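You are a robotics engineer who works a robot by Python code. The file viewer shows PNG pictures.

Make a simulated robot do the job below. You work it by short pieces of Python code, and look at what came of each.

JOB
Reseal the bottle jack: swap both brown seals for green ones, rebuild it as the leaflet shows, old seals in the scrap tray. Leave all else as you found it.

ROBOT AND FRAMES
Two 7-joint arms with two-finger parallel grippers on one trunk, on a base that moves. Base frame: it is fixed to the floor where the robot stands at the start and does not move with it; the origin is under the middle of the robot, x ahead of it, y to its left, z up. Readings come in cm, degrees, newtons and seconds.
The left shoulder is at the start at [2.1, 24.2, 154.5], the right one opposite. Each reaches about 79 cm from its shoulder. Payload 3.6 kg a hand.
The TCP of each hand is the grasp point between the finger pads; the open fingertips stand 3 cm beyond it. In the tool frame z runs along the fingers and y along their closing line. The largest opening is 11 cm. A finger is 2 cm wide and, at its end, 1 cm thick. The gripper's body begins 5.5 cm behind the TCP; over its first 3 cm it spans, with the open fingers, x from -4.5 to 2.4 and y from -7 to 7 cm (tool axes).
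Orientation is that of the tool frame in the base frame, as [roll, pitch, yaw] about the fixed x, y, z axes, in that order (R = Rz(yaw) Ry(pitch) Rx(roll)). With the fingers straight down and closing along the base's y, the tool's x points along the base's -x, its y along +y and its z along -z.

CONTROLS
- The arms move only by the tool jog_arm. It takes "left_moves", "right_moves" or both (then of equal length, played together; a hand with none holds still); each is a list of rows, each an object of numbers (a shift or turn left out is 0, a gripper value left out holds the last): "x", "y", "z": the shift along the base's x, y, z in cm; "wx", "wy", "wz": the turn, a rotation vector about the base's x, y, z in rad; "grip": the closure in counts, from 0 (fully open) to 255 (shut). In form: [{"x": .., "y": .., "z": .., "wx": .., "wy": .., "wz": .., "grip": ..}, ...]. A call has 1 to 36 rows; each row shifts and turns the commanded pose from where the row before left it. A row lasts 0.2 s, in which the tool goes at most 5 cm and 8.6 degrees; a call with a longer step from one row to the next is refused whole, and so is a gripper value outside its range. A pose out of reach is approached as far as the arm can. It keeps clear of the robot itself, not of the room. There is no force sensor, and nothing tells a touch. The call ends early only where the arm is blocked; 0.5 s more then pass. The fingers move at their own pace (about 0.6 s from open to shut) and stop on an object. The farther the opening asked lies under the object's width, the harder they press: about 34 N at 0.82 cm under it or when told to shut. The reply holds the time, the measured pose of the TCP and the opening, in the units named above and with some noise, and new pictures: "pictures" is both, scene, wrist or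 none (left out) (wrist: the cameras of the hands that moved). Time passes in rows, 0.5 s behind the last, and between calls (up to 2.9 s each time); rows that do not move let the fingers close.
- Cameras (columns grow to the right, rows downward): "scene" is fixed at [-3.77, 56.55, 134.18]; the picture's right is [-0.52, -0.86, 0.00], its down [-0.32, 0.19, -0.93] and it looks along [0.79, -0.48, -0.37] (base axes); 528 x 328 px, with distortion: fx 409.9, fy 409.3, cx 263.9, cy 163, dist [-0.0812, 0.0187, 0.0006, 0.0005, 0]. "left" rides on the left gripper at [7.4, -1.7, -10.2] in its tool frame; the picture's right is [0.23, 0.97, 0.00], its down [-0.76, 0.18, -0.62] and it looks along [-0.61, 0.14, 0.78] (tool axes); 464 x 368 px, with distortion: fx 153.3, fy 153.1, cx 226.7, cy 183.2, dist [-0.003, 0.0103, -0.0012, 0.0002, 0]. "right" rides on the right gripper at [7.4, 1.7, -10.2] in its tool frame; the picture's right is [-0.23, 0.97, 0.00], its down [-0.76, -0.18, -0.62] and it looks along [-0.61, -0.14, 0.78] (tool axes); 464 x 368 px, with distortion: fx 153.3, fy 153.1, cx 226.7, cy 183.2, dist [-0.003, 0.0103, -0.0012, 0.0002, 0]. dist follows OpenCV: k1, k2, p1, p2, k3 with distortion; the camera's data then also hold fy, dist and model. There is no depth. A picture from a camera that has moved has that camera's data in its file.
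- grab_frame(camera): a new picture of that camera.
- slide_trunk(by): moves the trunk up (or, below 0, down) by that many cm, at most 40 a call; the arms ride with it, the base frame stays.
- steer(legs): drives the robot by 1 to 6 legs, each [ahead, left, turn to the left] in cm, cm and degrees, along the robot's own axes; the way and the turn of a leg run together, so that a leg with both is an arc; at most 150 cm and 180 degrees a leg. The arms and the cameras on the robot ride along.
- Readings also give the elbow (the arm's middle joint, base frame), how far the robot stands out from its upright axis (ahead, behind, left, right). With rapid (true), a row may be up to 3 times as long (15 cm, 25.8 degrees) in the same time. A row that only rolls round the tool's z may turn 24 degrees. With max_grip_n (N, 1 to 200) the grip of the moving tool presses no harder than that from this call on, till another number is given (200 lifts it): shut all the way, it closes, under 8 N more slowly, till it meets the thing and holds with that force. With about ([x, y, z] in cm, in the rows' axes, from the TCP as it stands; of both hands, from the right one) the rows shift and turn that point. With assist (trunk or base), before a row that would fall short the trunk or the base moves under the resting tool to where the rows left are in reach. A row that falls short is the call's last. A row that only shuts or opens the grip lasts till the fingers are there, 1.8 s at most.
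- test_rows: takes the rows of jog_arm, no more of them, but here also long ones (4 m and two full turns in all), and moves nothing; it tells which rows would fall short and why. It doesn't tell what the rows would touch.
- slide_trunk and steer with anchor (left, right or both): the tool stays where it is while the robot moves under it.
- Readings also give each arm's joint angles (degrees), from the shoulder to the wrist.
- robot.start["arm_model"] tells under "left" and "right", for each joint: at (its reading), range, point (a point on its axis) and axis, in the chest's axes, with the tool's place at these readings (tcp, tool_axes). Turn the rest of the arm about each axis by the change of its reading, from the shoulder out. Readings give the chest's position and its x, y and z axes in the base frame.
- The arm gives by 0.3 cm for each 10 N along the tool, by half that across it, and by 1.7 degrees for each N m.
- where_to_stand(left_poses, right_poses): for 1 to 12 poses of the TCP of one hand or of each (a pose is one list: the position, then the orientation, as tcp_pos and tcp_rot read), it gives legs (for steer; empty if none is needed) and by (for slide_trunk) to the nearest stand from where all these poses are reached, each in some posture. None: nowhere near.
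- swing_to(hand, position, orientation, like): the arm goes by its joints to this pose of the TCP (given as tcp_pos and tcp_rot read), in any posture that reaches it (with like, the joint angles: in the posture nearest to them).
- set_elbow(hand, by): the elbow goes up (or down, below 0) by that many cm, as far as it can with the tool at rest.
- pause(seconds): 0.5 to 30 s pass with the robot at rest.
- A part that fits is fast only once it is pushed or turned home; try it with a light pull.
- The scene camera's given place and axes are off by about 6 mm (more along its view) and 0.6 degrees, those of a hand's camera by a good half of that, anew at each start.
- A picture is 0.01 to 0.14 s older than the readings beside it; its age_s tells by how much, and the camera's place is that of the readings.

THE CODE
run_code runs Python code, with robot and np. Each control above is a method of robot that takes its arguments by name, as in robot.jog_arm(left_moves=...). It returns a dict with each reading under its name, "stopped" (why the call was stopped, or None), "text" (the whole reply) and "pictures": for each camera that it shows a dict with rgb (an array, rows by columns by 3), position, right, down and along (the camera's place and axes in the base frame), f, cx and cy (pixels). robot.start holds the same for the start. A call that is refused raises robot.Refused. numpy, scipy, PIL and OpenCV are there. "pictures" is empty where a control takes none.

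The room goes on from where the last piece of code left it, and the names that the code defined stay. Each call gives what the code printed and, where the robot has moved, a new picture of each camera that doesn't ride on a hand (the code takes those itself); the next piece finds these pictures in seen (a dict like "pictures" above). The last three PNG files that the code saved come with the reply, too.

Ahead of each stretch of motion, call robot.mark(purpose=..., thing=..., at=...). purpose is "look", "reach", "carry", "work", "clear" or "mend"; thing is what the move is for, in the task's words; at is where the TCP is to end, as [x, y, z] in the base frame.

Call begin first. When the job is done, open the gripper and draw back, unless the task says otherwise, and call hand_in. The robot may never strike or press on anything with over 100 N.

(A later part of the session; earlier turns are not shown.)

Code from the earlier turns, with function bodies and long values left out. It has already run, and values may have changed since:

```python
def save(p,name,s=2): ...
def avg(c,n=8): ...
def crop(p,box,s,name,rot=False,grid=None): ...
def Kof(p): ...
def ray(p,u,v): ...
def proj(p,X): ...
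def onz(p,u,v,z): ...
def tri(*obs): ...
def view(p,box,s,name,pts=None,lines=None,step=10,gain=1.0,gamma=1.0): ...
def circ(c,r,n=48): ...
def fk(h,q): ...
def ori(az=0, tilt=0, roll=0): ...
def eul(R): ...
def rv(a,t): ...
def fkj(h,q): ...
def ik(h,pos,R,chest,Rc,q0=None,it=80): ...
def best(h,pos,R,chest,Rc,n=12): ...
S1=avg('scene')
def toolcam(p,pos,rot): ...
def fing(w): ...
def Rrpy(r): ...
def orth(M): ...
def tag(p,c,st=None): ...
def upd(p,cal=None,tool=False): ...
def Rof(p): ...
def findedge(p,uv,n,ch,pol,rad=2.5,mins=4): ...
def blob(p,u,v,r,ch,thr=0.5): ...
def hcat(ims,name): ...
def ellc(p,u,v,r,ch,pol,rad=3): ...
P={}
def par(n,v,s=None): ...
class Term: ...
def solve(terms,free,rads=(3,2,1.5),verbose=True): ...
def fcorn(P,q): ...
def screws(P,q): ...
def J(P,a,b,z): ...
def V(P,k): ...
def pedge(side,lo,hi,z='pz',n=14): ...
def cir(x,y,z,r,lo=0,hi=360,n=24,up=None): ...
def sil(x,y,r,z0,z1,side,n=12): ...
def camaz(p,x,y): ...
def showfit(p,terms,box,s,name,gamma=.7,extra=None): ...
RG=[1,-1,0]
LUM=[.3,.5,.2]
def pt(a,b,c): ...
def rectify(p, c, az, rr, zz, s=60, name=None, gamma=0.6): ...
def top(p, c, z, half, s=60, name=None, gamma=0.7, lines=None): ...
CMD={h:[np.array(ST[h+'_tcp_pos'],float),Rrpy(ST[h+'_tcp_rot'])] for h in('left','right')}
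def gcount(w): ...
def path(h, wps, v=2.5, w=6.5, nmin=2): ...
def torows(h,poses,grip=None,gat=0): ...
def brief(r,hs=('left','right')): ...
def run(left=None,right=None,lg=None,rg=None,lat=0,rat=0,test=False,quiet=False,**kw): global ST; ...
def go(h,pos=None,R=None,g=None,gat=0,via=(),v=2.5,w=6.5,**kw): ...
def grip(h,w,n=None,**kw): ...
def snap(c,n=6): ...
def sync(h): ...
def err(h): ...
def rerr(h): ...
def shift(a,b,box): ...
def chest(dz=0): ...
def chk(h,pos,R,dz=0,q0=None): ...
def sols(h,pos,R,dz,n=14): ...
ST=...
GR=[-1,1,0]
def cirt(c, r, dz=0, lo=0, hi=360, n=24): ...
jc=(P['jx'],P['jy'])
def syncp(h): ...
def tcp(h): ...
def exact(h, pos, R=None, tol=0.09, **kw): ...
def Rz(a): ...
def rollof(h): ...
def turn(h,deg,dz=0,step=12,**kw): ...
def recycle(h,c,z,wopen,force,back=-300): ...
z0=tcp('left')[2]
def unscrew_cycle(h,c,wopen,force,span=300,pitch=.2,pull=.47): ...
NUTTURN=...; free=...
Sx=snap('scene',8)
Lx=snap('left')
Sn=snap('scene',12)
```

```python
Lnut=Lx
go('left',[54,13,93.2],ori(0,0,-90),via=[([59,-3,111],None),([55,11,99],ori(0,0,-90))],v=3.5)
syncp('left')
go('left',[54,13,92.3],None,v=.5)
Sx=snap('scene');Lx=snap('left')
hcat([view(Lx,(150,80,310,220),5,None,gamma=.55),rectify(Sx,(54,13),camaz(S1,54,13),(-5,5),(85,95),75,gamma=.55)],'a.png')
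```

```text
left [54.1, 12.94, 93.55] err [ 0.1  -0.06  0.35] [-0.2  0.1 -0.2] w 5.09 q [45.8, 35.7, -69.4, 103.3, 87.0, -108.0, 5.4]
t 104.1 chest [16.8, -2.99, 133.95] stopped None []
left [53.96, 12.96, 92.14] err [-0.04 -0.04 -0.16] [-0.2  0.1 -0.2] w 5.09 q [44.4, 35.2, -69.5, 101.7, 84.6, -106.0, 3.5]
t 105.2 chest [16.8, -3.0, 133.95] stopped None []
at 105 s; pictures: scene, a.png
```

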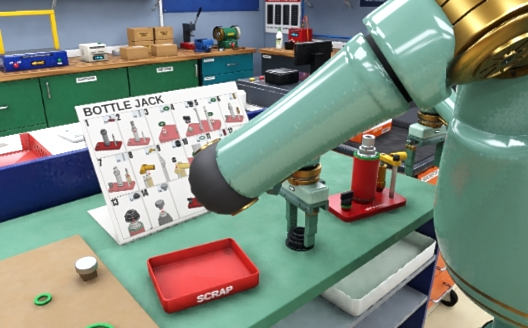

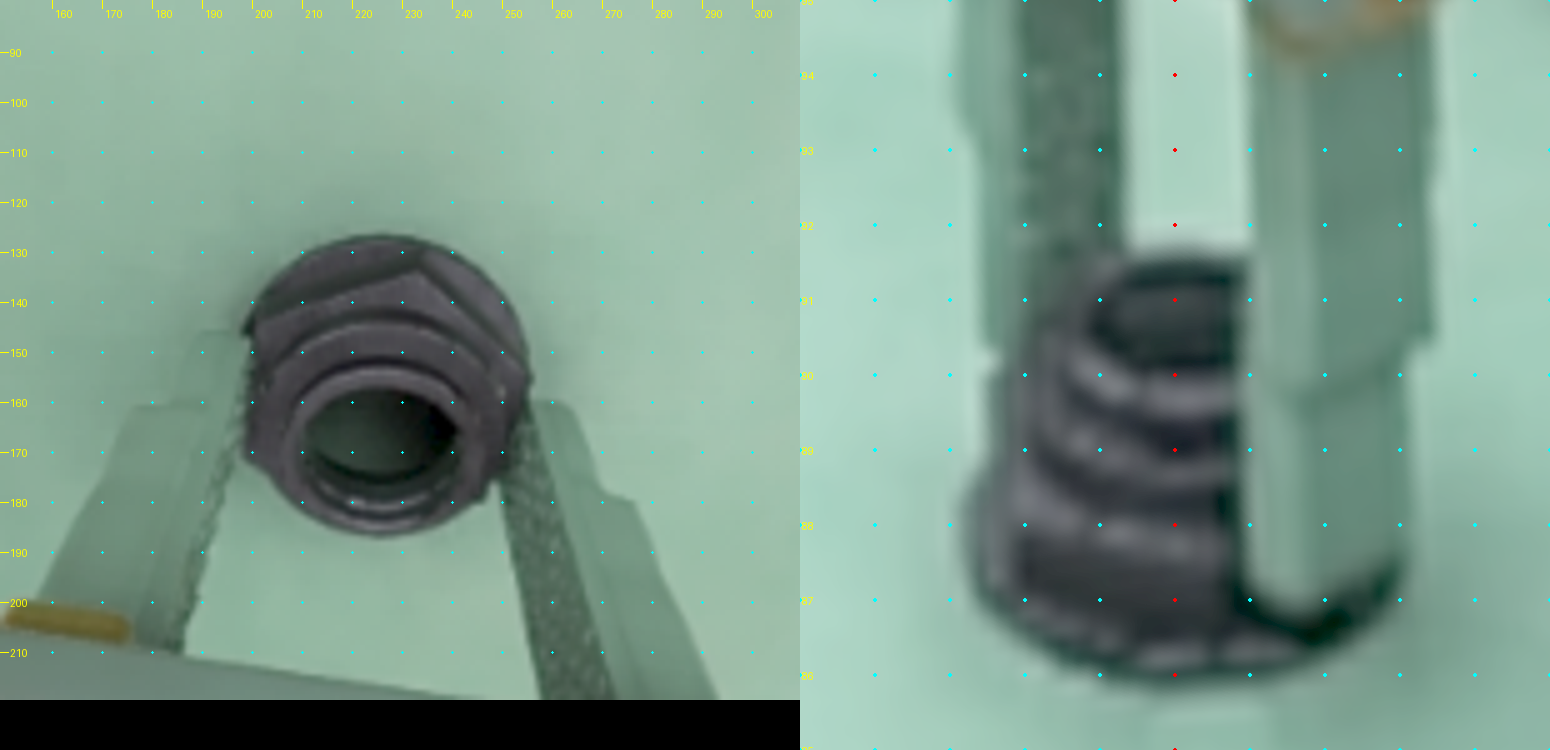

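```python
go('left',CMD['left'][0]+[0,0,-.25],None,v=.5)
```

```text
left [53.96, 12.93, 92.13] err [-0.04 -0.07  0.08] [-0.1  0.  -0.2] w 5.09 q [44.4, 35.1, -69.6, 101.7, 84.5, -106.0, 3.6]
t 105.7 chest [16.76, -2.99, 133.96] stopped None []
at 106 s; pictures: scene
```

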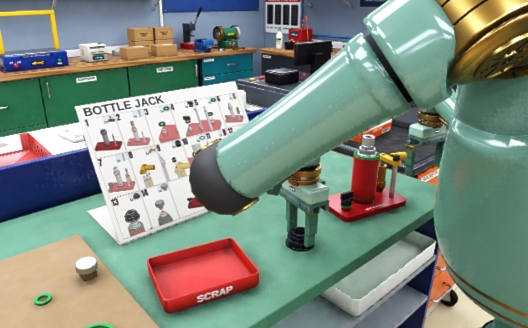

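```python
robot.mark(purpose='clear',thing='top nut',at=[54,13,98])
NUT=dict(pos=tcp('left'),roll=rollof('left'))
grip('left',7.4,quiet=True)
go('left',[54,13,97.5],None,v=2.5,quiet=True)
Lnutb=snap('left')
robot.mark(purpose='reach',thing='green top seal',at=[*jc,104])
go('left',[*jc,108.5],ori(0,0,-93),via=[([56,4,109],None),([*jc,110.5],ori(0,0,-93))],v=4)
L15=snap('left');S5=snap('scene',12)
for k,v in dict(gx=jc[0],gy=jc[1],gtz=101.35,go_=3.0,gi=2.3).items():par(k,v)
a=camaz(L15,*jc);b=camaz(S5,*jc)
T=[Term(L15,cir('gx','gy','gz','go_',a-60,a+60,up=1),ch=RG,pol=-1,name='lo'),Term(L15,cir('gx','gy','gtz','gi',a-100,a+100),ch=GR,pol=1,name='i'),Term(L15,cir('gx','gy','gtz','go_',a+90,a+125,8),ch=GR,pol=-1,name='o'),Term(L15,cir('gx','gy','gtz','go_',a-125,a-90,8),ch=GR,pol=-1,name='o')]
showfit(L15,[],(170,90,290,210),8,'a.png',extra=[circ([*jc,101.35],3.0),circ([*jc,101.35],2.3),circ([*jc,105.62],1.39)])
rectify(S5,jc,camaz(S1,*jc),(-4,4),(98,108),90,'b.png',gamma=.8)
```

```text
left [59.45, -9.67, 108.45] err [-0.42  0.16 -0.05] [-0.2  0.2 -0.2] w 7.37 q [71.9, -3.0, -73.7, 73.9, 108.4, -124.0, 21.8]
t 110.8 chest [16.78, -3.04, 134.0] stopped None []
at 111 s; pictures: scene, a.png, b.png
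```

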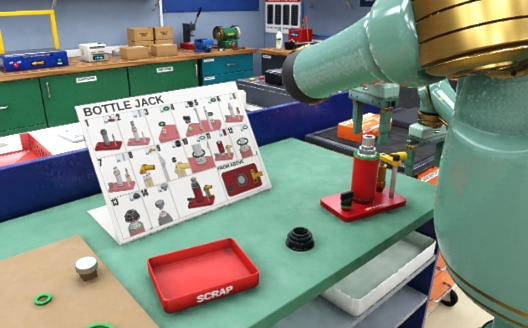

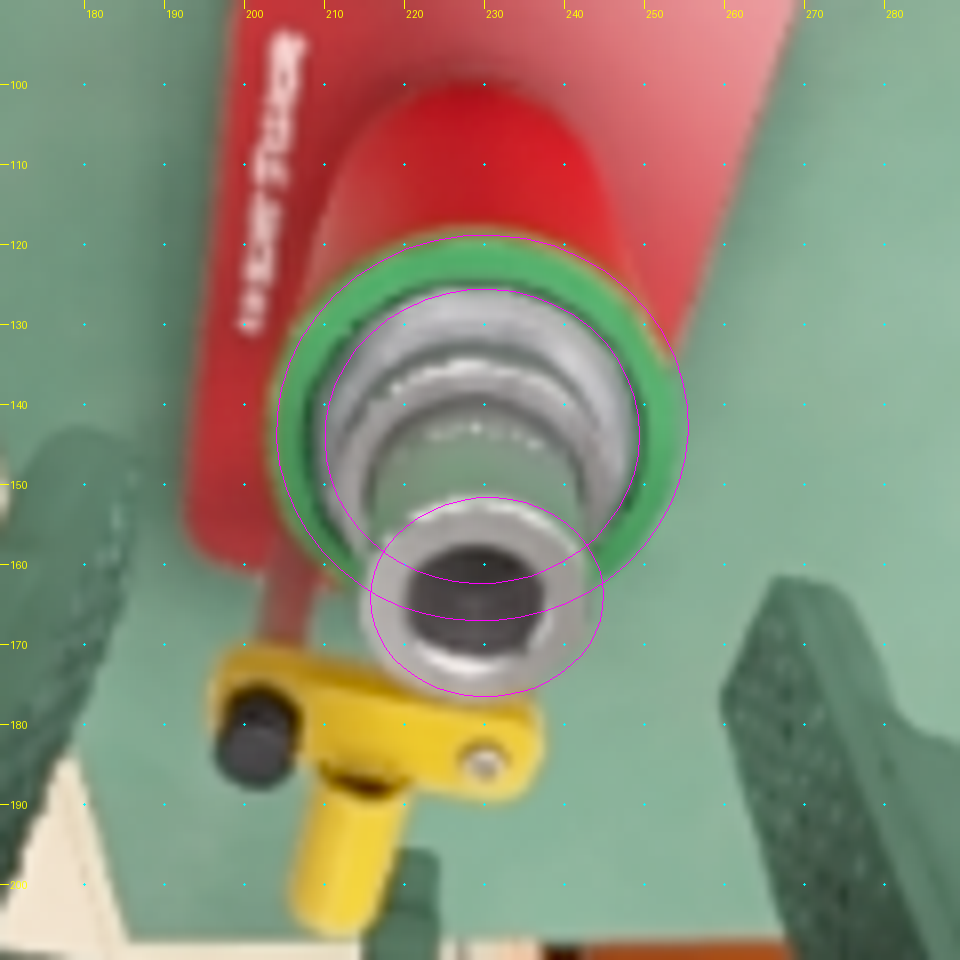

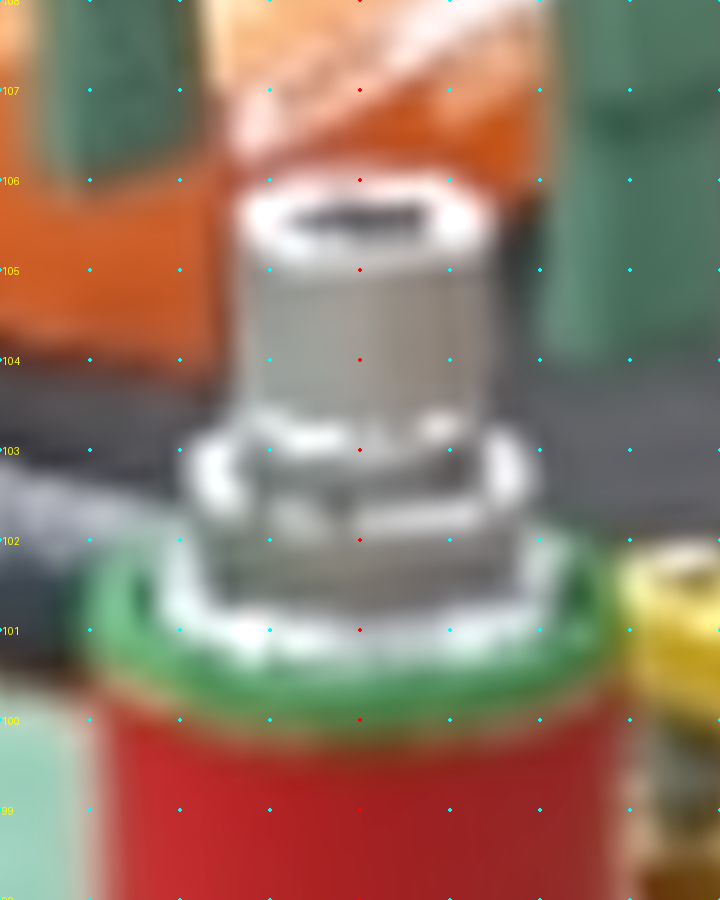

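```python
def settle(hs=('left','right'),quiet=False):
    global ST
    ST=robot.pause(seconds=.5)
    if not quiet: brief(ST,hs)
def ramoff(p,z=None):
    # world position of the ram's top as this picture shows it
    for k,v in dict(ux=jc[0],uy=jc[1]).items():par(k,v)
    solve([Term(p,cir('ux','uy','rz','rh'),ch=LUM,pol=1),Term(p,cir('ux','uy','rz','rr'),ch=LUM,pol=-1,sig=.8)],['ux','uy'],(3,2,1.5),0)
    return np.array([P['ux'],P['uy']])
settle(('left',))
L15=snap('left');print(ramoff(L15),jc)
d=ramoff(L15)-jc
syncp('left');go('left',[jc[0]+d[0],jc[1]+d[1],103.95],None,v=1.5,g=7.0,quiet=True);settle(('left',))
L16=snap('left');S5=snap('scene',8);print(ramoff(L16)-tcp('left')[:2])
hcat([view(L16,(170,100,290,220),7,None,gamma=.7),rectify(S5,jc,camaz(S1,*jc),(-5,5),(98,108),80,gamma=.8)],'a.png')
```

```text
left [59.5, -9.67, 108.4] err [-0.37  0.16 -0.1 ] [-0.3  0.1 -0.2] w 7.37 q [71.8, -3.0, -73.6, 73.8, 108.2, -123.9, 21.6]
t 111.3 chest [16.78, -3.03, 134.0] stopped None []
[59.74135491 -9.85676982] (np.float64(59.86716516405873), np.float64(-9.832784544558809))
left [59.88, -10.0, 103.98] err [ 0.14 -0.14  0.03] [-0.3  0.2 -0.2] w 7.0 q [67.0, -4.2, -74.2, 69.8, 100.1, -118.5, 15.6]
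t 112.9 chest [16.79, -3.02, 134.0] stopped None []
[-0.01006106  0.08214961]
at 113 s; pictures: scene, a.png
```

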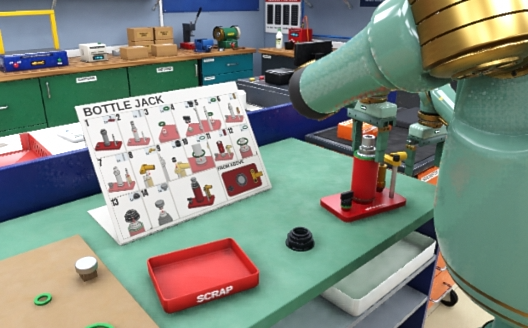

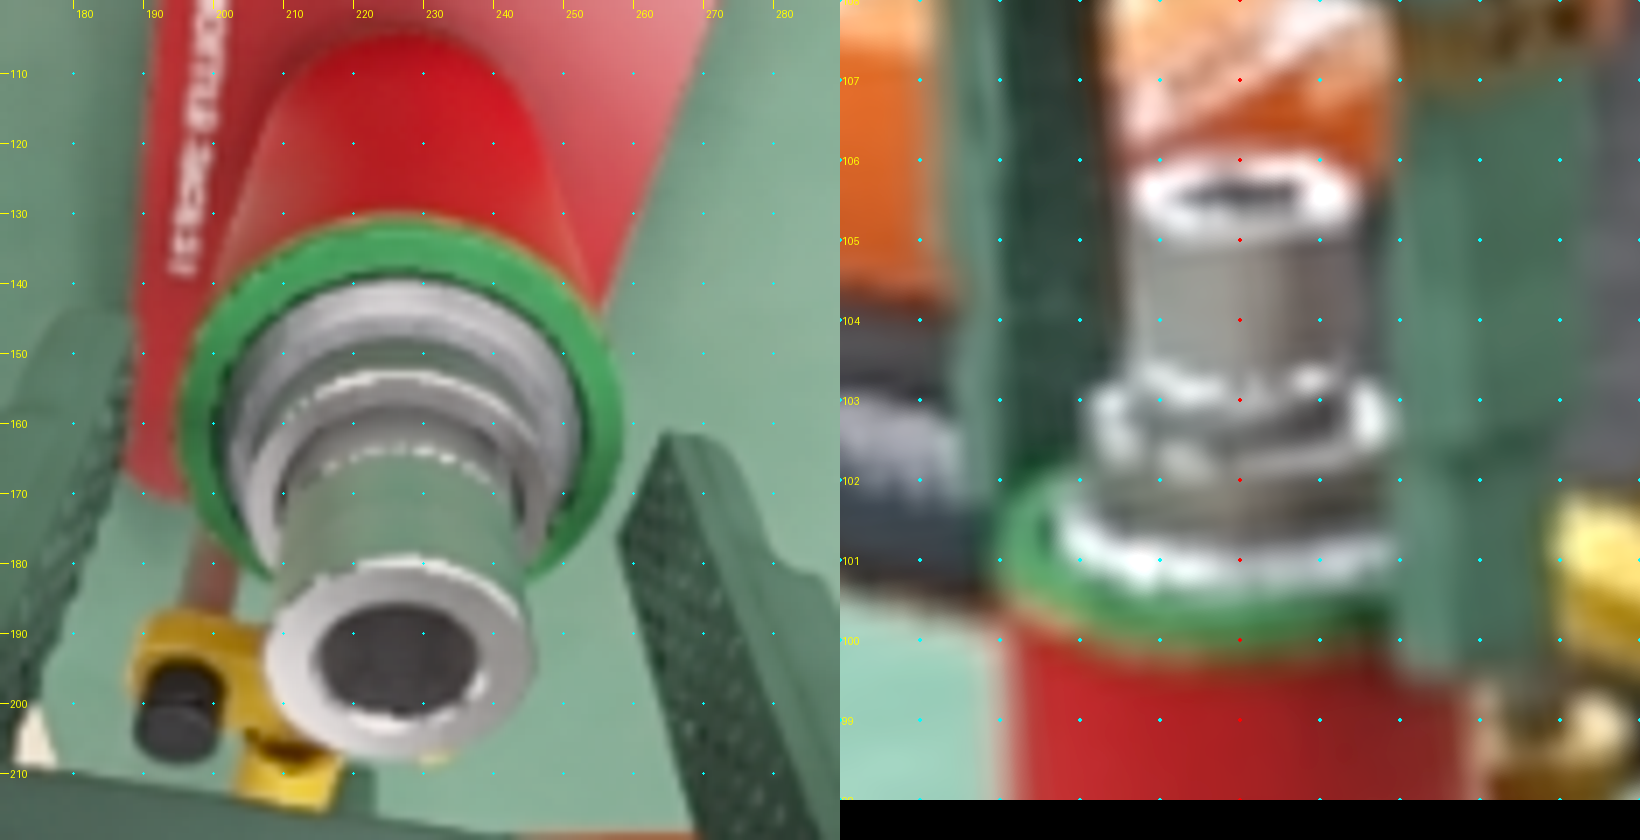

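```python
grip('left',0,10)
robot.mark(purpose='carry',thing='green top seal',at=[65,22,91.1])
go('left',CMD['left'][0]+[0,0.05,1.3],None,v=.6)
L17=snap('left');S5=snap('scene',8)
hcat([view(L17,(170,100,290,220),7,None,gamma=.7),rectify(S5,jc,camaz(S1,*jc),(-5,5),(98,108),80,gamma=.8)],'a.png')
```

```text
left [59.87, -10.03, 103.95] err [ 0.13 -0.17  0.  ] [-0.3  0.1 -0.2] w 5.98 q [67.0, -4.2, -74.2, 69.8, 100.1, -118.5, 15.6]
t 114.1 chest [16.81, -3.03, 134.0] stopped None []
left [59.88, -10.02, 105.3] err [ 0.14 -0.21  0.05] [-0.3  0.2 -0.2] w 5.97 q [68.4, -4.1, -74.0, 70.5, 102.3, -119.9, 17.0]
t 115.3 chest [16.78, -3.02, 134.0] stopped None []
at 115 s; pictures: scene, a.png
```

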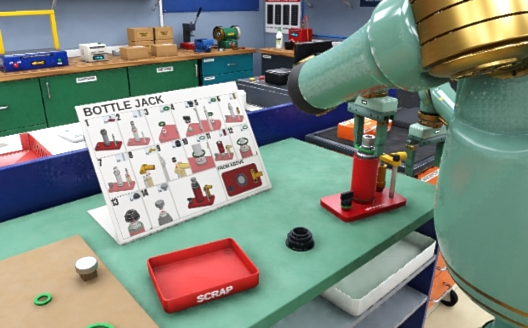

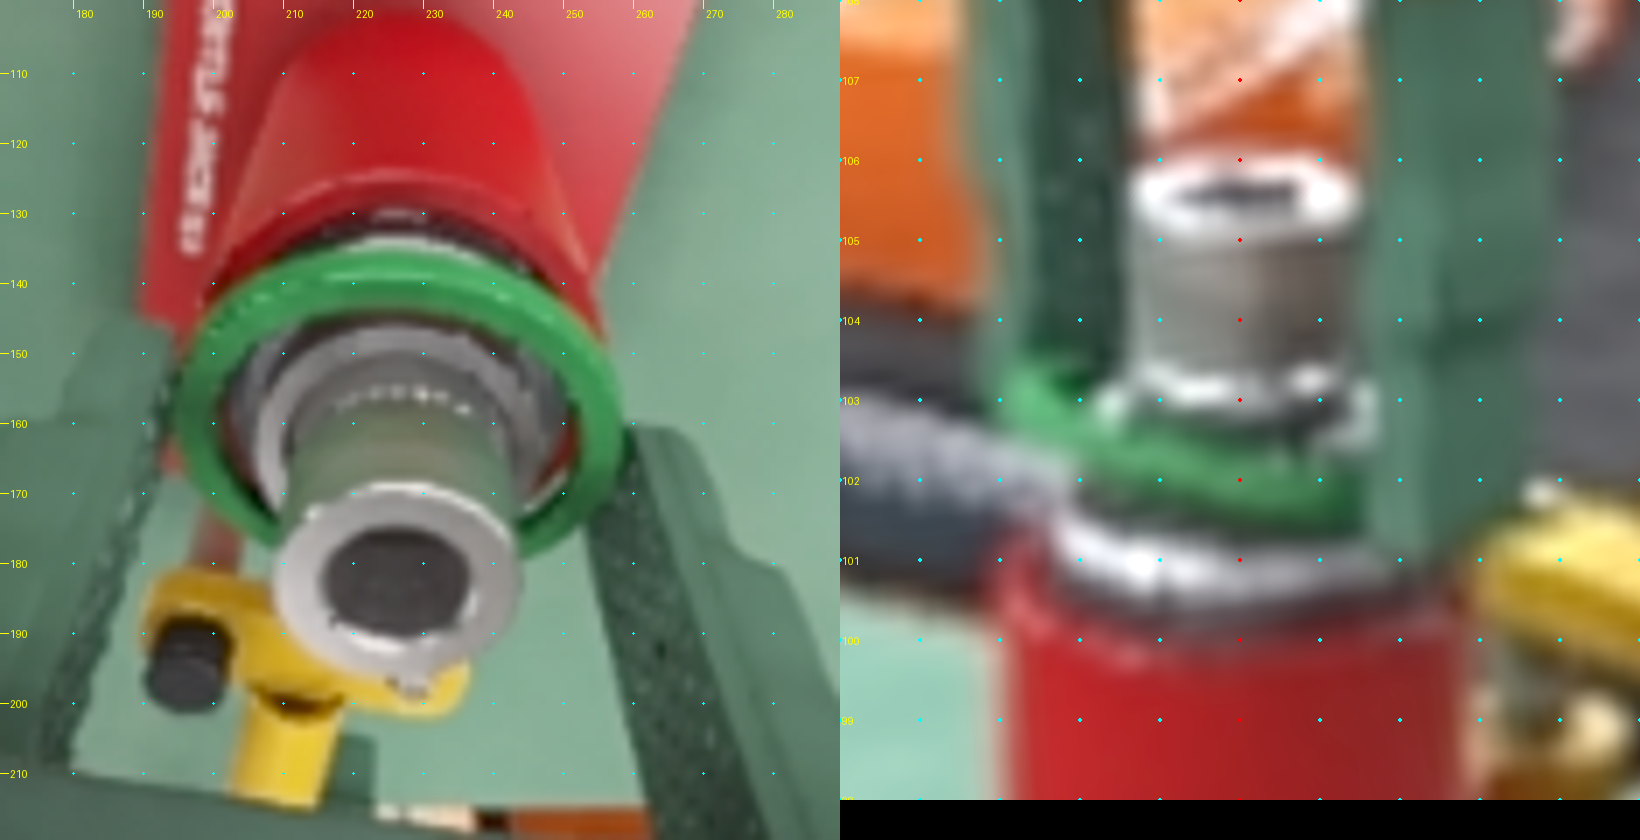

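```python
go('left',[59.8,-9.85,110.3],None,v=1.5,quiet=True)
L18=snap('left')
go('left',[65,22,92.3],ori(0,0,-80),via=[([60.5,-2,110],None),([64.5,20,98],ori(0,0,-80))],v=3.5,quiet=True)
settle(('left',));syncp('left')
Lx=snap('left');Sx=snap('scene')
hcat([view(Lx,(170,100,290,220),6,None,gamma=.7),rectify(Sx,(65,22),camaz(S1,65,22),(-5,5),(85,95),75,gamma=.8)],'a.png')
```

```text
left [65.09, 21.91, 92.34] err [ 0.09 -0.09  0.04] [-0.  -0.  -0.2] w 5.95 q [49.4, 32.4, -59.3, 74.0, 86.2, -101.3, -15.1]
t 120.3 chest [16.78, -3.0, 133.98] stopped None []
at 120 s; pictures: scene, a.png
```

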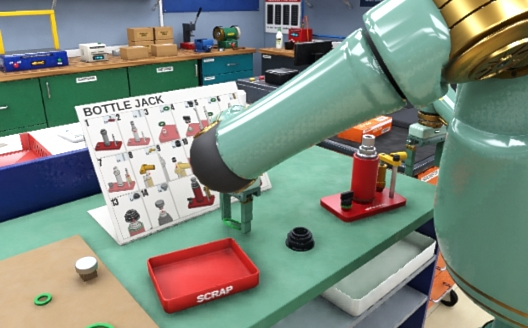

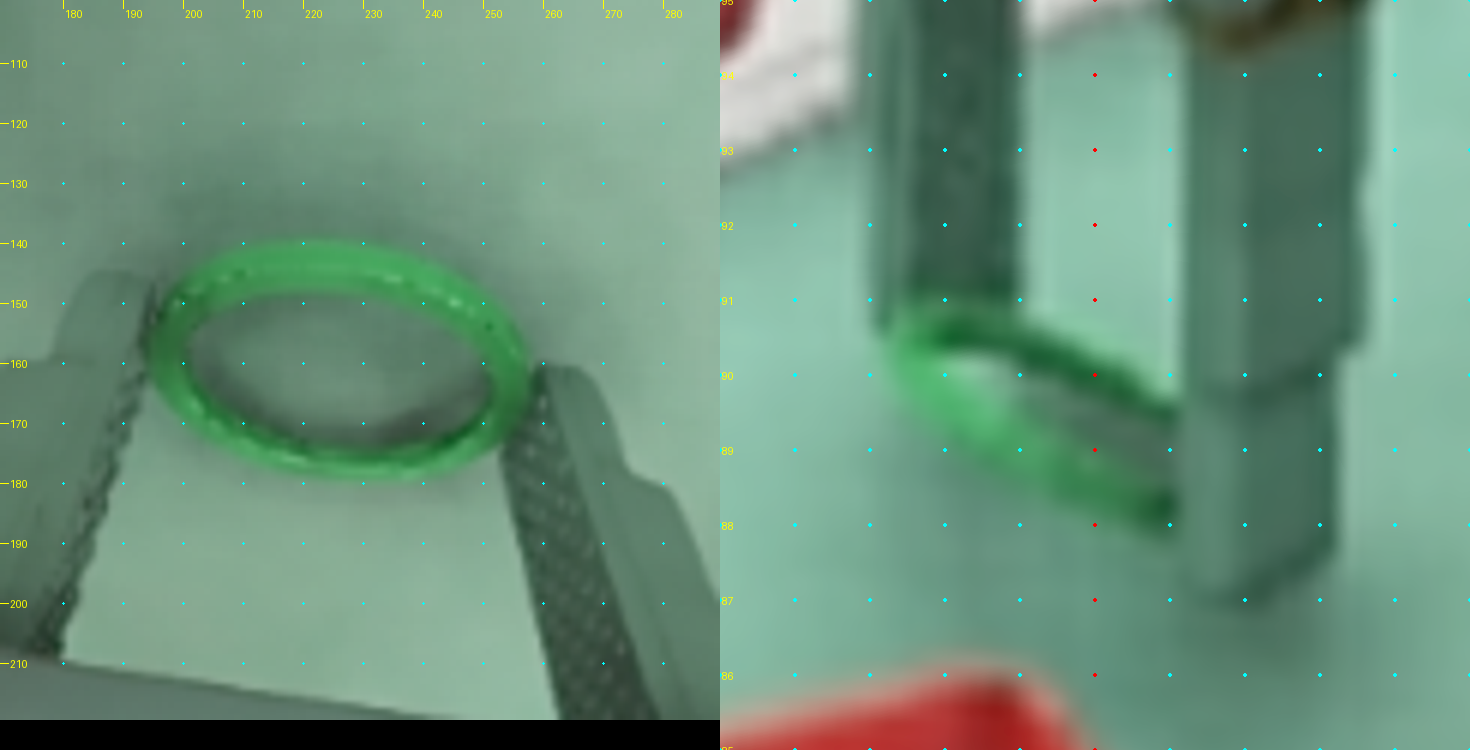

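```python
Lring=Lx
go('left',[65.05,21.9,91.1],None,v=.5)
Ly=snap('left');Sx=snap('scene')
hcat([view(p,(180,120,275,200),6,None,gamma=.7) for p in(L17,L18,Ly)],'a.png')
rectify(Sx,(65,22),camaz(S1,65,22),(-5,5),(85,95),75,'b.png',gamma=.8)
```

```text
left [65.02, 21.87, 91.12] err [-0.03 -0.03  0.02] [ 0.1  0.  -0.2] w 5.94 q [48.7, 31.4, -59.4, 72.0, 84.5, -99.3, -16.7]
t 121.3 chest [16.78, -2.99, 133.98] stopped None []
at 121 s; pictures: scene, a.png, b.png
```

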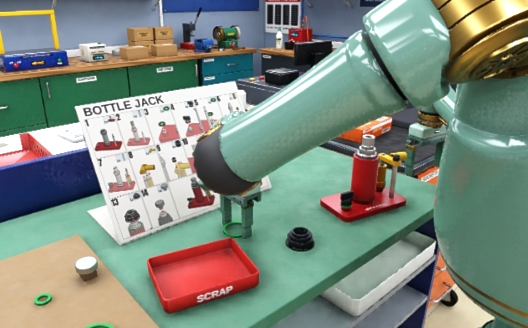

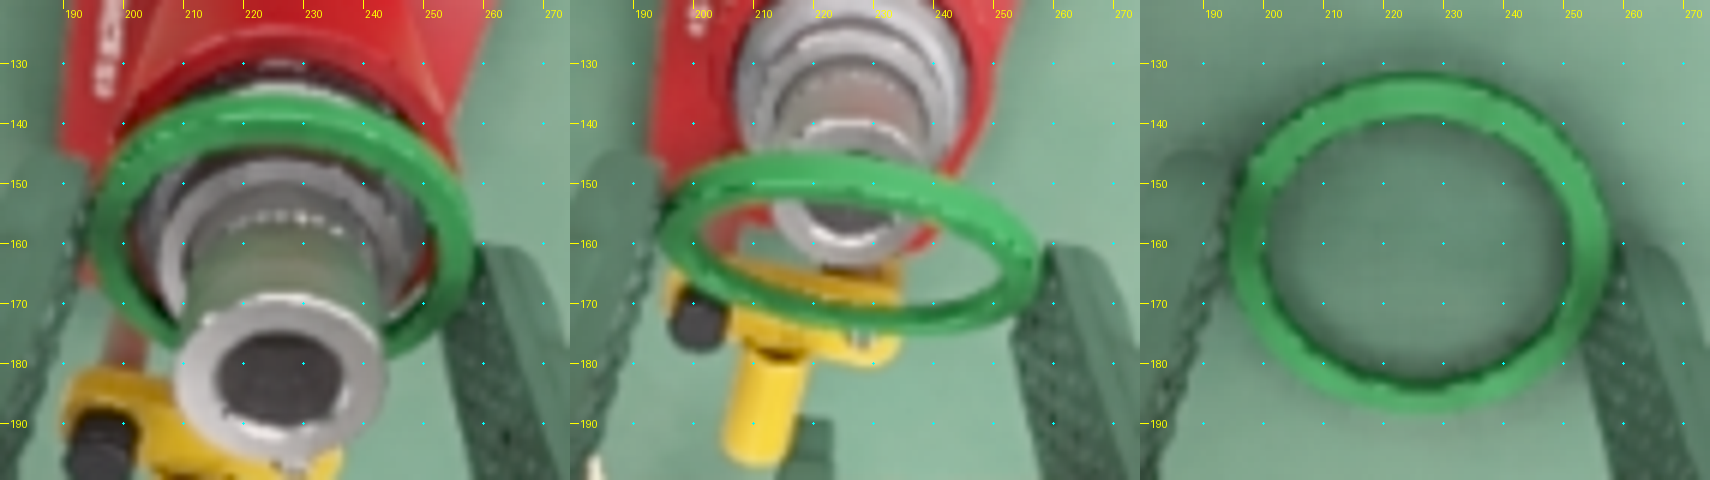

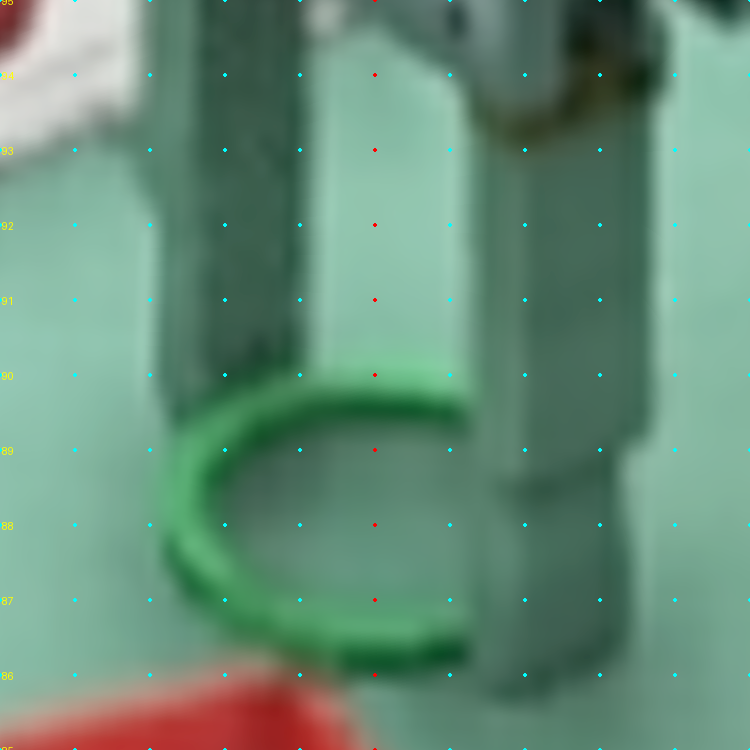

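```python
robot.mark(purpose='clear',thing='green top seal',at=[65,21.9,96])
grip('left',7.4,quiet=True)
go('left',[65,21.9,96],None,v=2.5,quiet=True)
Lringb=snap('left')
robot.mark(purpose='reach',thing='red tank',at=[*jc,101.8])
go('left',[*jc,107],ori(0,0,-93),via=[([61,3,109],None),([*jc,110.5],ori(0,0,-93))],v=3.5,quiet=True)
settle(('left',));L19=snap('left');S6=snap('scene',8);u=ramoff(L19);print(u)
hcat([view(L19,(170,100,290,220),7,None,gamma=.7),rectify(S6,jc,camaz(S1,*jc),(-5,5),(98,108),80,gamma=.8)],'a.png')
top(Lringb,(65,22),88.3,5,70,'b.png')
```

```text
left [60.1, -9.76, 107.01] err [0.23 0.07 0.01] [ 0.   0.1 -0.5] w 7.46 q [69.3, -3.8, -71.9, 72.3, 105.0, -124.6, 20.0]
t 126.8 chest [16.82, -3.13, 133.84] stopped None []
[59.99947456 -9.9904592 ]
at 127 s; pictures: scene, a.png, b.png
```

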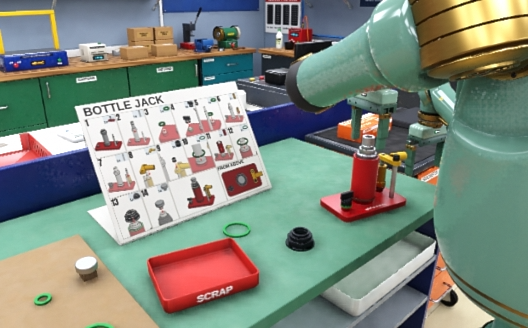

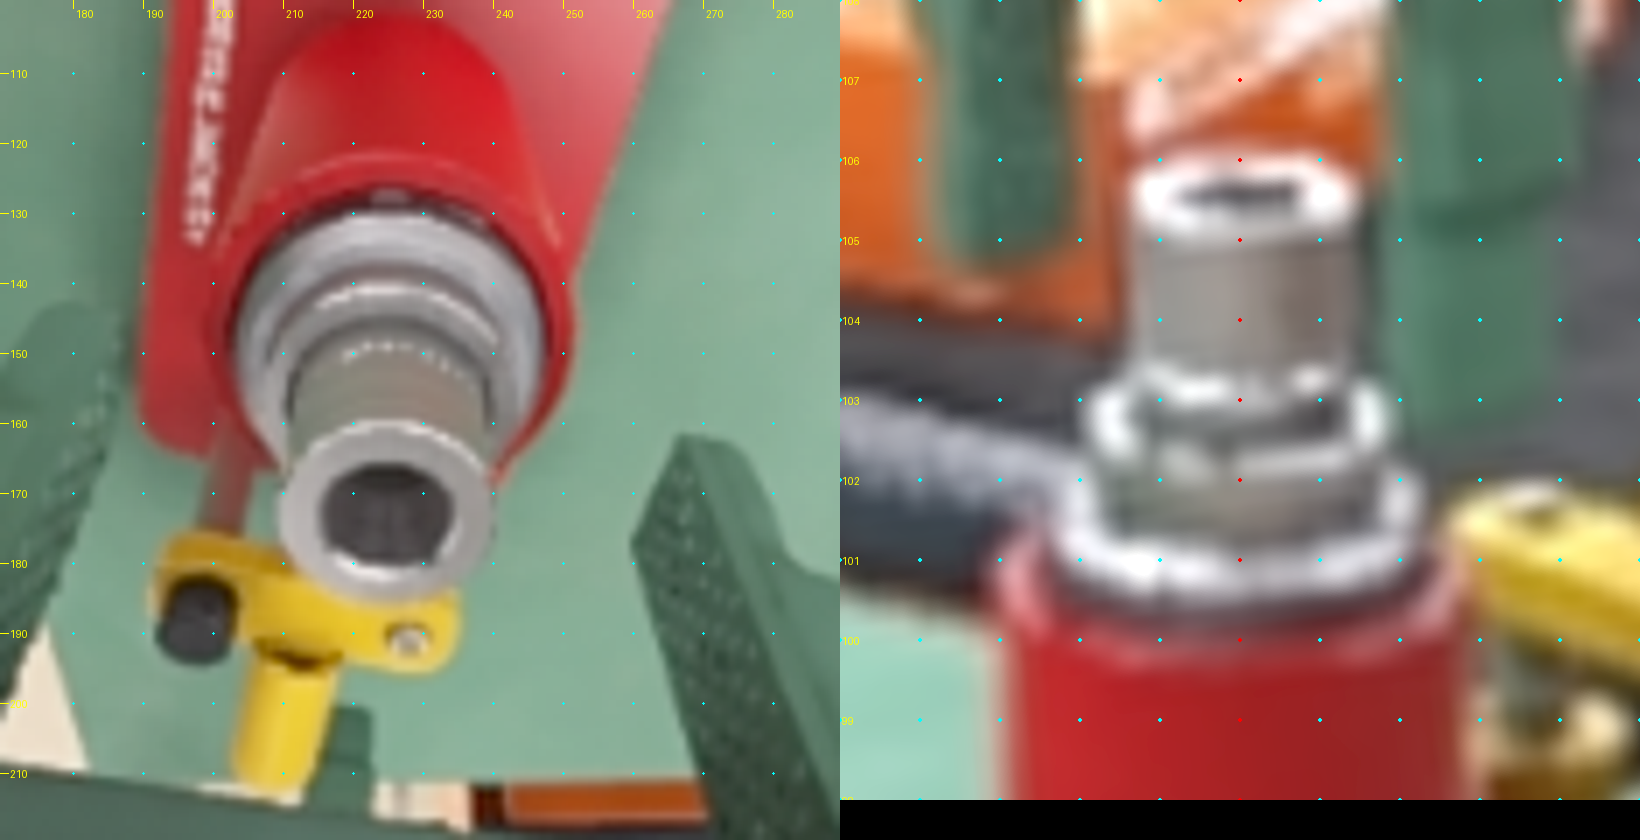

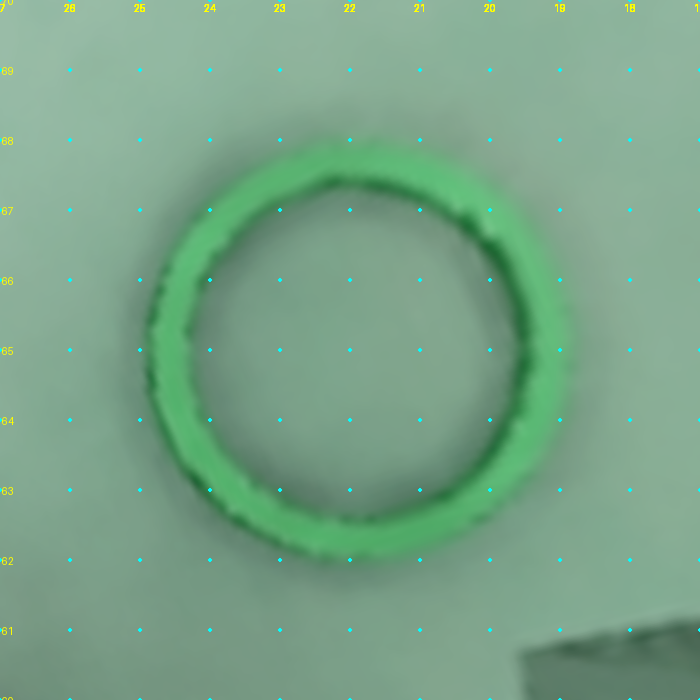

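```python
syncp('left');go('left',[u[0],u[1],101.3],None,v=2,g=7.0,quiet=True);settle(('left',))
L20=snap('left');print(ramoff(L20)-tcp('left')[:2])
Sb=snap('scene')
grip('left',0,25)
robot.mark(purpose='work',thing='red tank',at=[*jc,102])
go('left',CMD['left'][0]+[0,0,.8],None,v=.5)
Sc=snap('scene');Rx=snap('right');L21=snap('left')
print(shift(Sb,Sc,(315,203,412,226)))
hcat([view(L21,(170,100,290,230),6,None,gamma=.7),view(Sc,(315,115,415,228),8,None,gamma=.7)],'a.png')
```

```text
left [59.78, -10.04, 101.07] err [-0.22 -0.05 -0.23] [-0.3  0.  -0.2] w 7.12 q [63.2, -5.1, -72.9, 67.6, 94.4, -116.5, 12.4]
t 128.6 chest [16.82, -3.11, 133.84] stopped None []
[0.32385201 0.34466823]
left [59.71, -10.14, 101.22] err [-0.29 -0.15 -0.08] [-0.3 -0.1 -0.2] w 6.0 q [63.2, -5.0, -73.0, 67.8, 94.4, -116.5, 12.6]
t 129.8 chest [16.84, -3.13, 133.84] stopped None []
left [59.81, -10.06, 101.82] err [-0.19 -0.07 -0.28] [-0.2  0.  -0.2] w 6.0 q [63.8, -4.8, -72.9, 68.5, 95.6, -117.5, 13.6]
t 130.7 chest [16.97, -3.07, 133.73] stopped None []
(array([-0.02, -0.01], dtype=float32), 1.0)
at 131 s; pictures: scene, a.png
```

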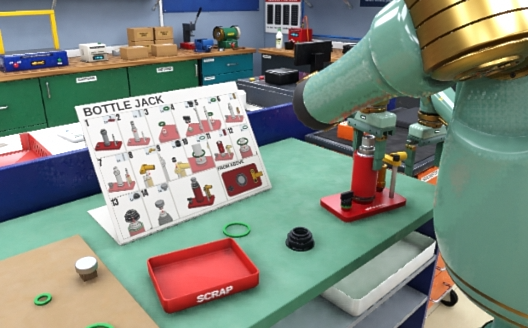

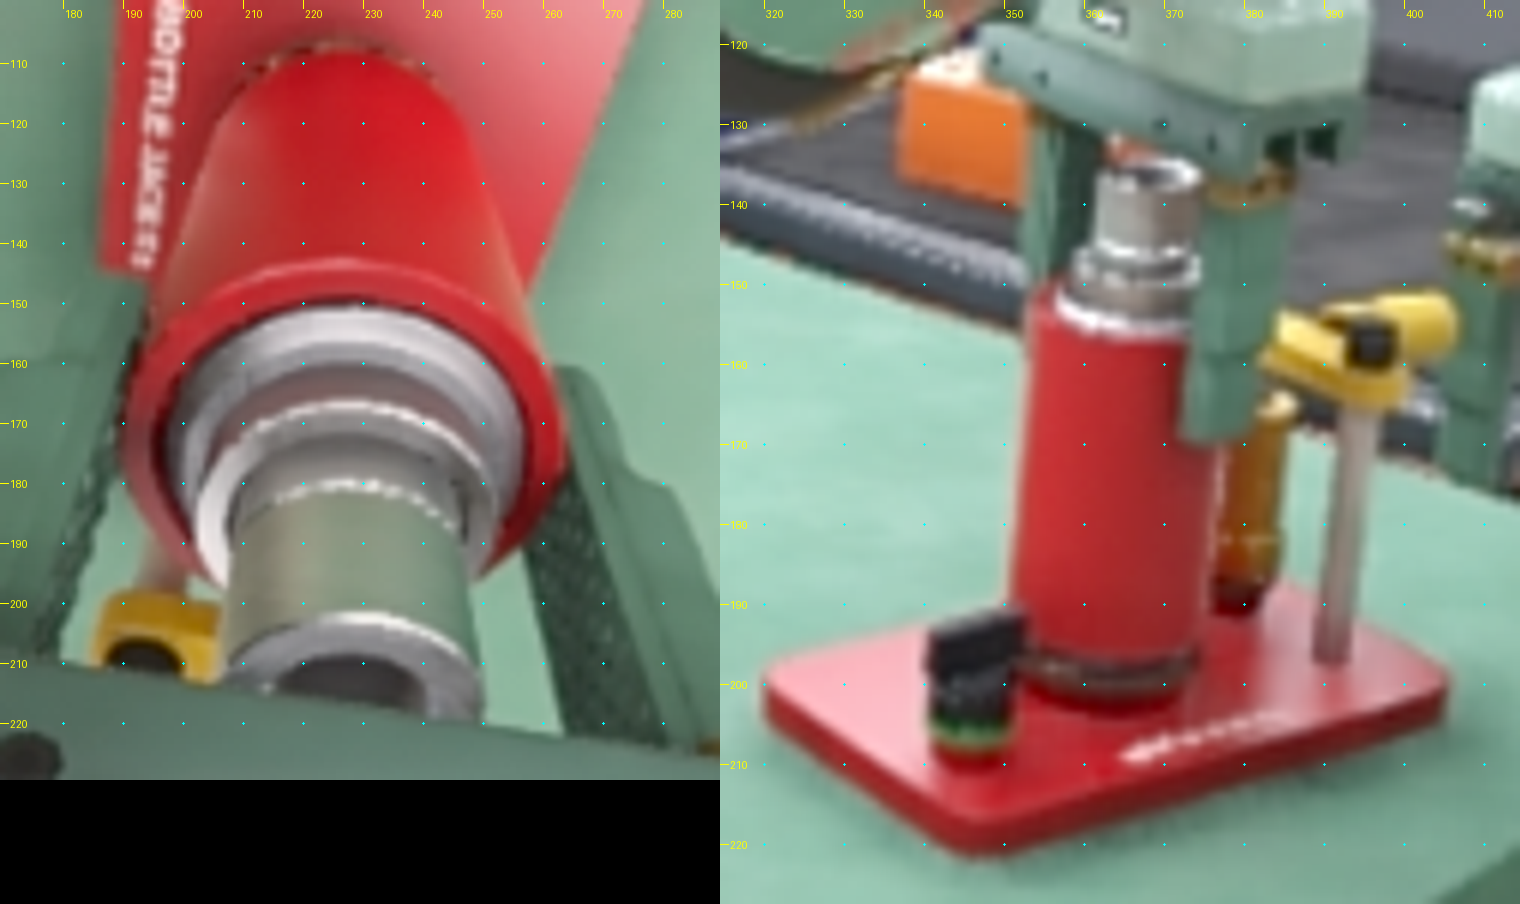

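```python
robot.mark(purpose='carry',thing='red tank',at=[69,5,99])
run(left=path('left',[(CMD['left'][0]+[0,0,16],None)],v=1.6),test=True)
go('left',CMD['left'][0]+[0,0,8],None,v=1.5)
Sc=snap('scene');print(shift(Sb,Sc,(315,203,412,226)))
go('left',CMD['left'][0]+[0,0,8.3],None,v=1.5)
S7=snap('scene',12);L22=snap('left');print(shift(Sb,S7,(315,203,412,226)))
hcat([view(L22,(170,90,290,230),6,None,gamma=.7),rectify(S7,jc,camaz(S1,*jc),(-5,6),(87,112),42,gamma=.7)],'a.png')
```

```text
11 rows: every row is in reach
left [59.87, -10.07, 109.95] err [-0.13 -0.08 -0.15] [-0.3  0.  -0.1] w 6.0 q [73.5, -3.9, -72.3, 73.4, 110.7, -126.7, 23.6]
t 132.6 chest [16.92, -3.04, 133.73] stopped None []
(array([0.1 , 0.14], dtype=float32), 0.992)
left [60.02, -10.1, 118.24] err [ 0.02 -0.11 -0.16] [-0.2  0.  -0.2] w 6.0 q [83.8, -4.1, -71.4, 73.6, 125.0, -133.4, 30.5]
t 134.3 chest [16.84, -2.96, 133.97] stopped None []
(array([0.06, 0.03], dtype=float32), 0.997)
at 134 s; pictures: scene, a.png
```

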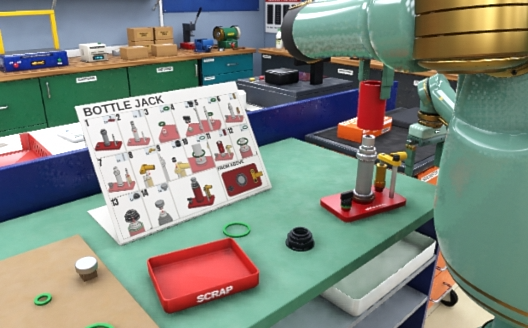

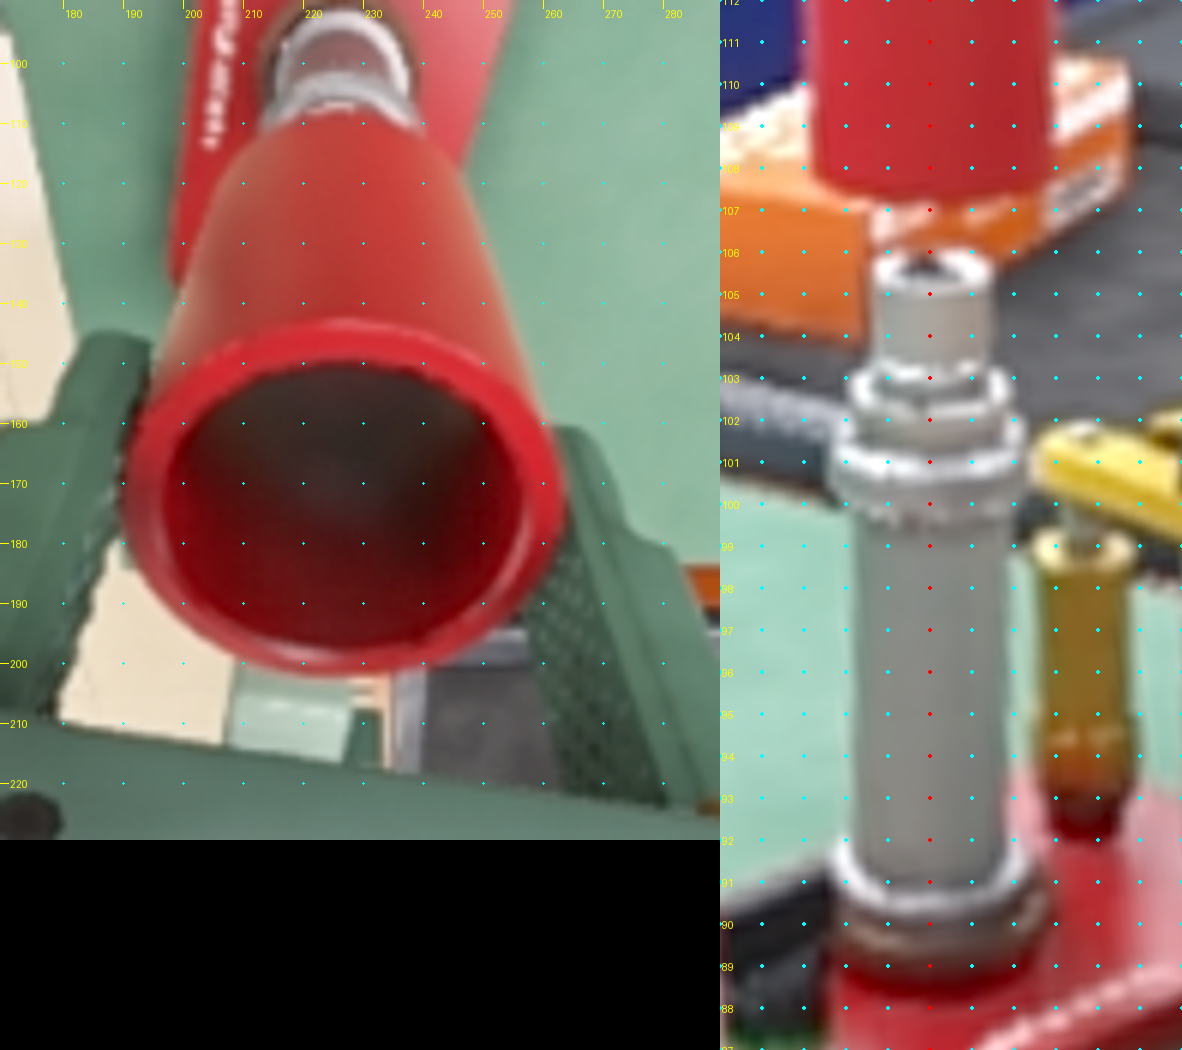

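```python
go('left',[69,6,99.3],None,via=[([63,-2,117.5],None),([68.5,5.5,106],None)],v=3.5,quiet=True)
settle(('left',));syncp('left')
go('left',[69,6,98.1],None,v=.5)
Sx=snap('scene');Lx=snap('left')
hcat([view(Lx,(170,90,290,230),6,None,gamma=.7),rectify(Sx,(69,6),camaz(S1,69,6),(-5,5),(85,102),50,gamma=.8)],'a.png')
```

```text
left [68.77, 5.98, 99.17] err [-0.23 -0.02 -0.13] [-0.2  0.3 -0.2] w 6.0 q [59.9, 9.3, -59.1, 61.6, 88.3, -114.4, -13.3]
t 138.0 chest [16.87, -2.99, 134.03] stopped None []
left [69.16, 5.88, 98.17] err [ 0.16 -0.12  0.07] [-0.2  0.3 -0.2] w 6.0 q [59.7, 8.2, -59.2, 58.8, 86.4, -112.1, -15.7]
t 139.1 chest [16.86, -2.98, 134.03] stopped None []
at 139 s; pictures: scene, a.png
```

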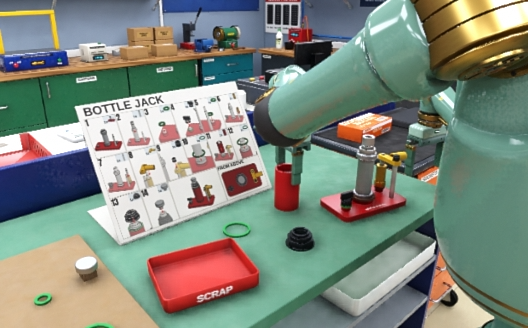

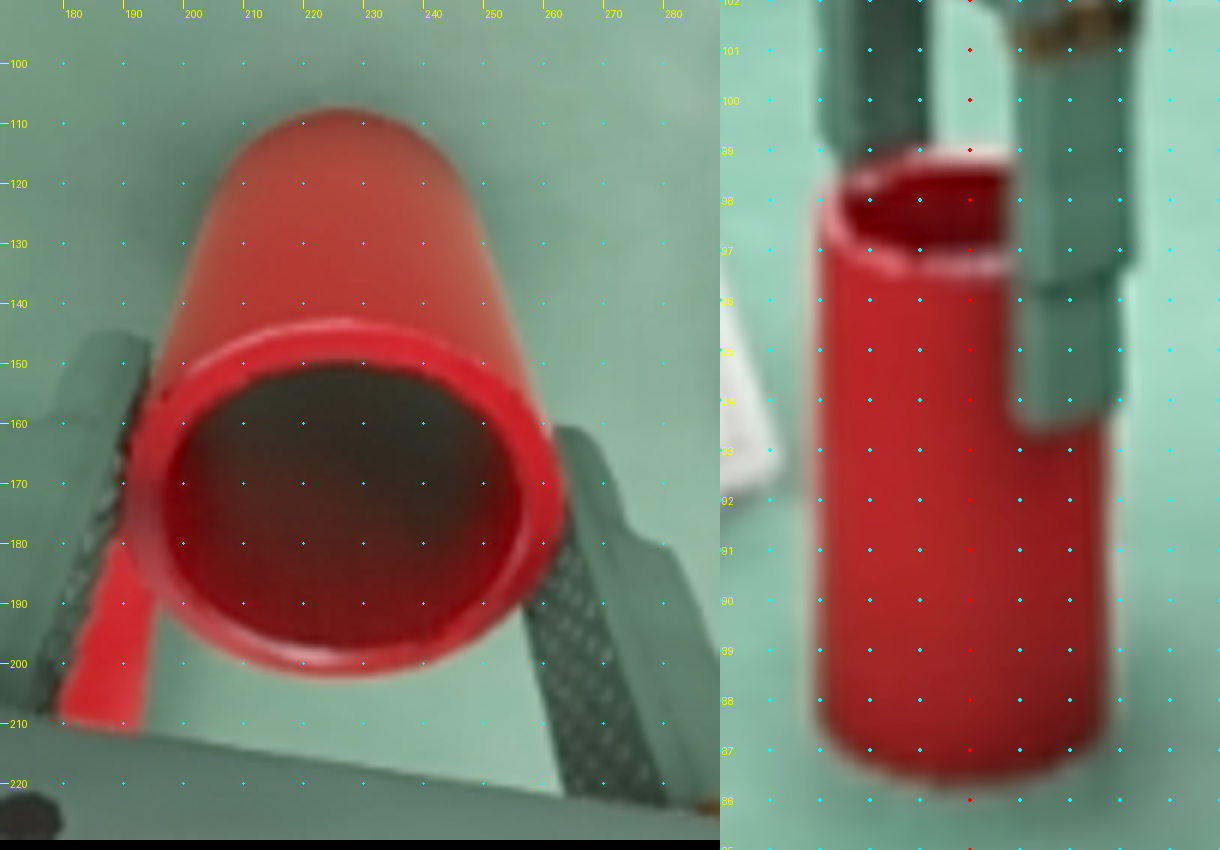

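```python
go('left',CMD['left'][0]+[0,0,-.2],None,v=.5)
TANK=dict(pos=tcp('left'),roll=rollof('left'));Ltank=snap('left')
robot.mark(purpose='clear',thing='red tank',at=[69,6,103.5])
grip('left',7.4,quiet=True)
go('left',CMD['left'][0]+[0,0,5.5],None,v=2.5)
Ltankb=snap('left');S8=snap('scene',12);R3=snap('right',10)
hcat([view(Ltankb,(150,80,310,220),5,None,gamma=.7),view(S8,(315,115,415,228),8,None,gamma=.7)],'a.png')
view(R3,(340,0,464,190),6,'b.png',gamma=.6)
```

```text
left [69.13, 5.9, 98.13] err [ 0.13 -0.1   0.23] [-0.3  0.1 -0.2] w 6.0 q [59.5, 8.4, -59.1, 59.0, 86.2, -111.9, -15.8]
t 139.7 chest [16.85, -2.99, 134.04] stopped None []
left [69.01, 5.89, 103.38] err [ 0.01 -0.11 -0.02] [-0.2 -0.1 -0.2] w 7.39 q [63.2, 10.4, -58.4, 65.5, 94.8, -121.5, -7.2]
t 141.6 chest [16.83, -3.0, 134.03] stopped None []
at 142 s; pictures: scene, a.png, b.png
```

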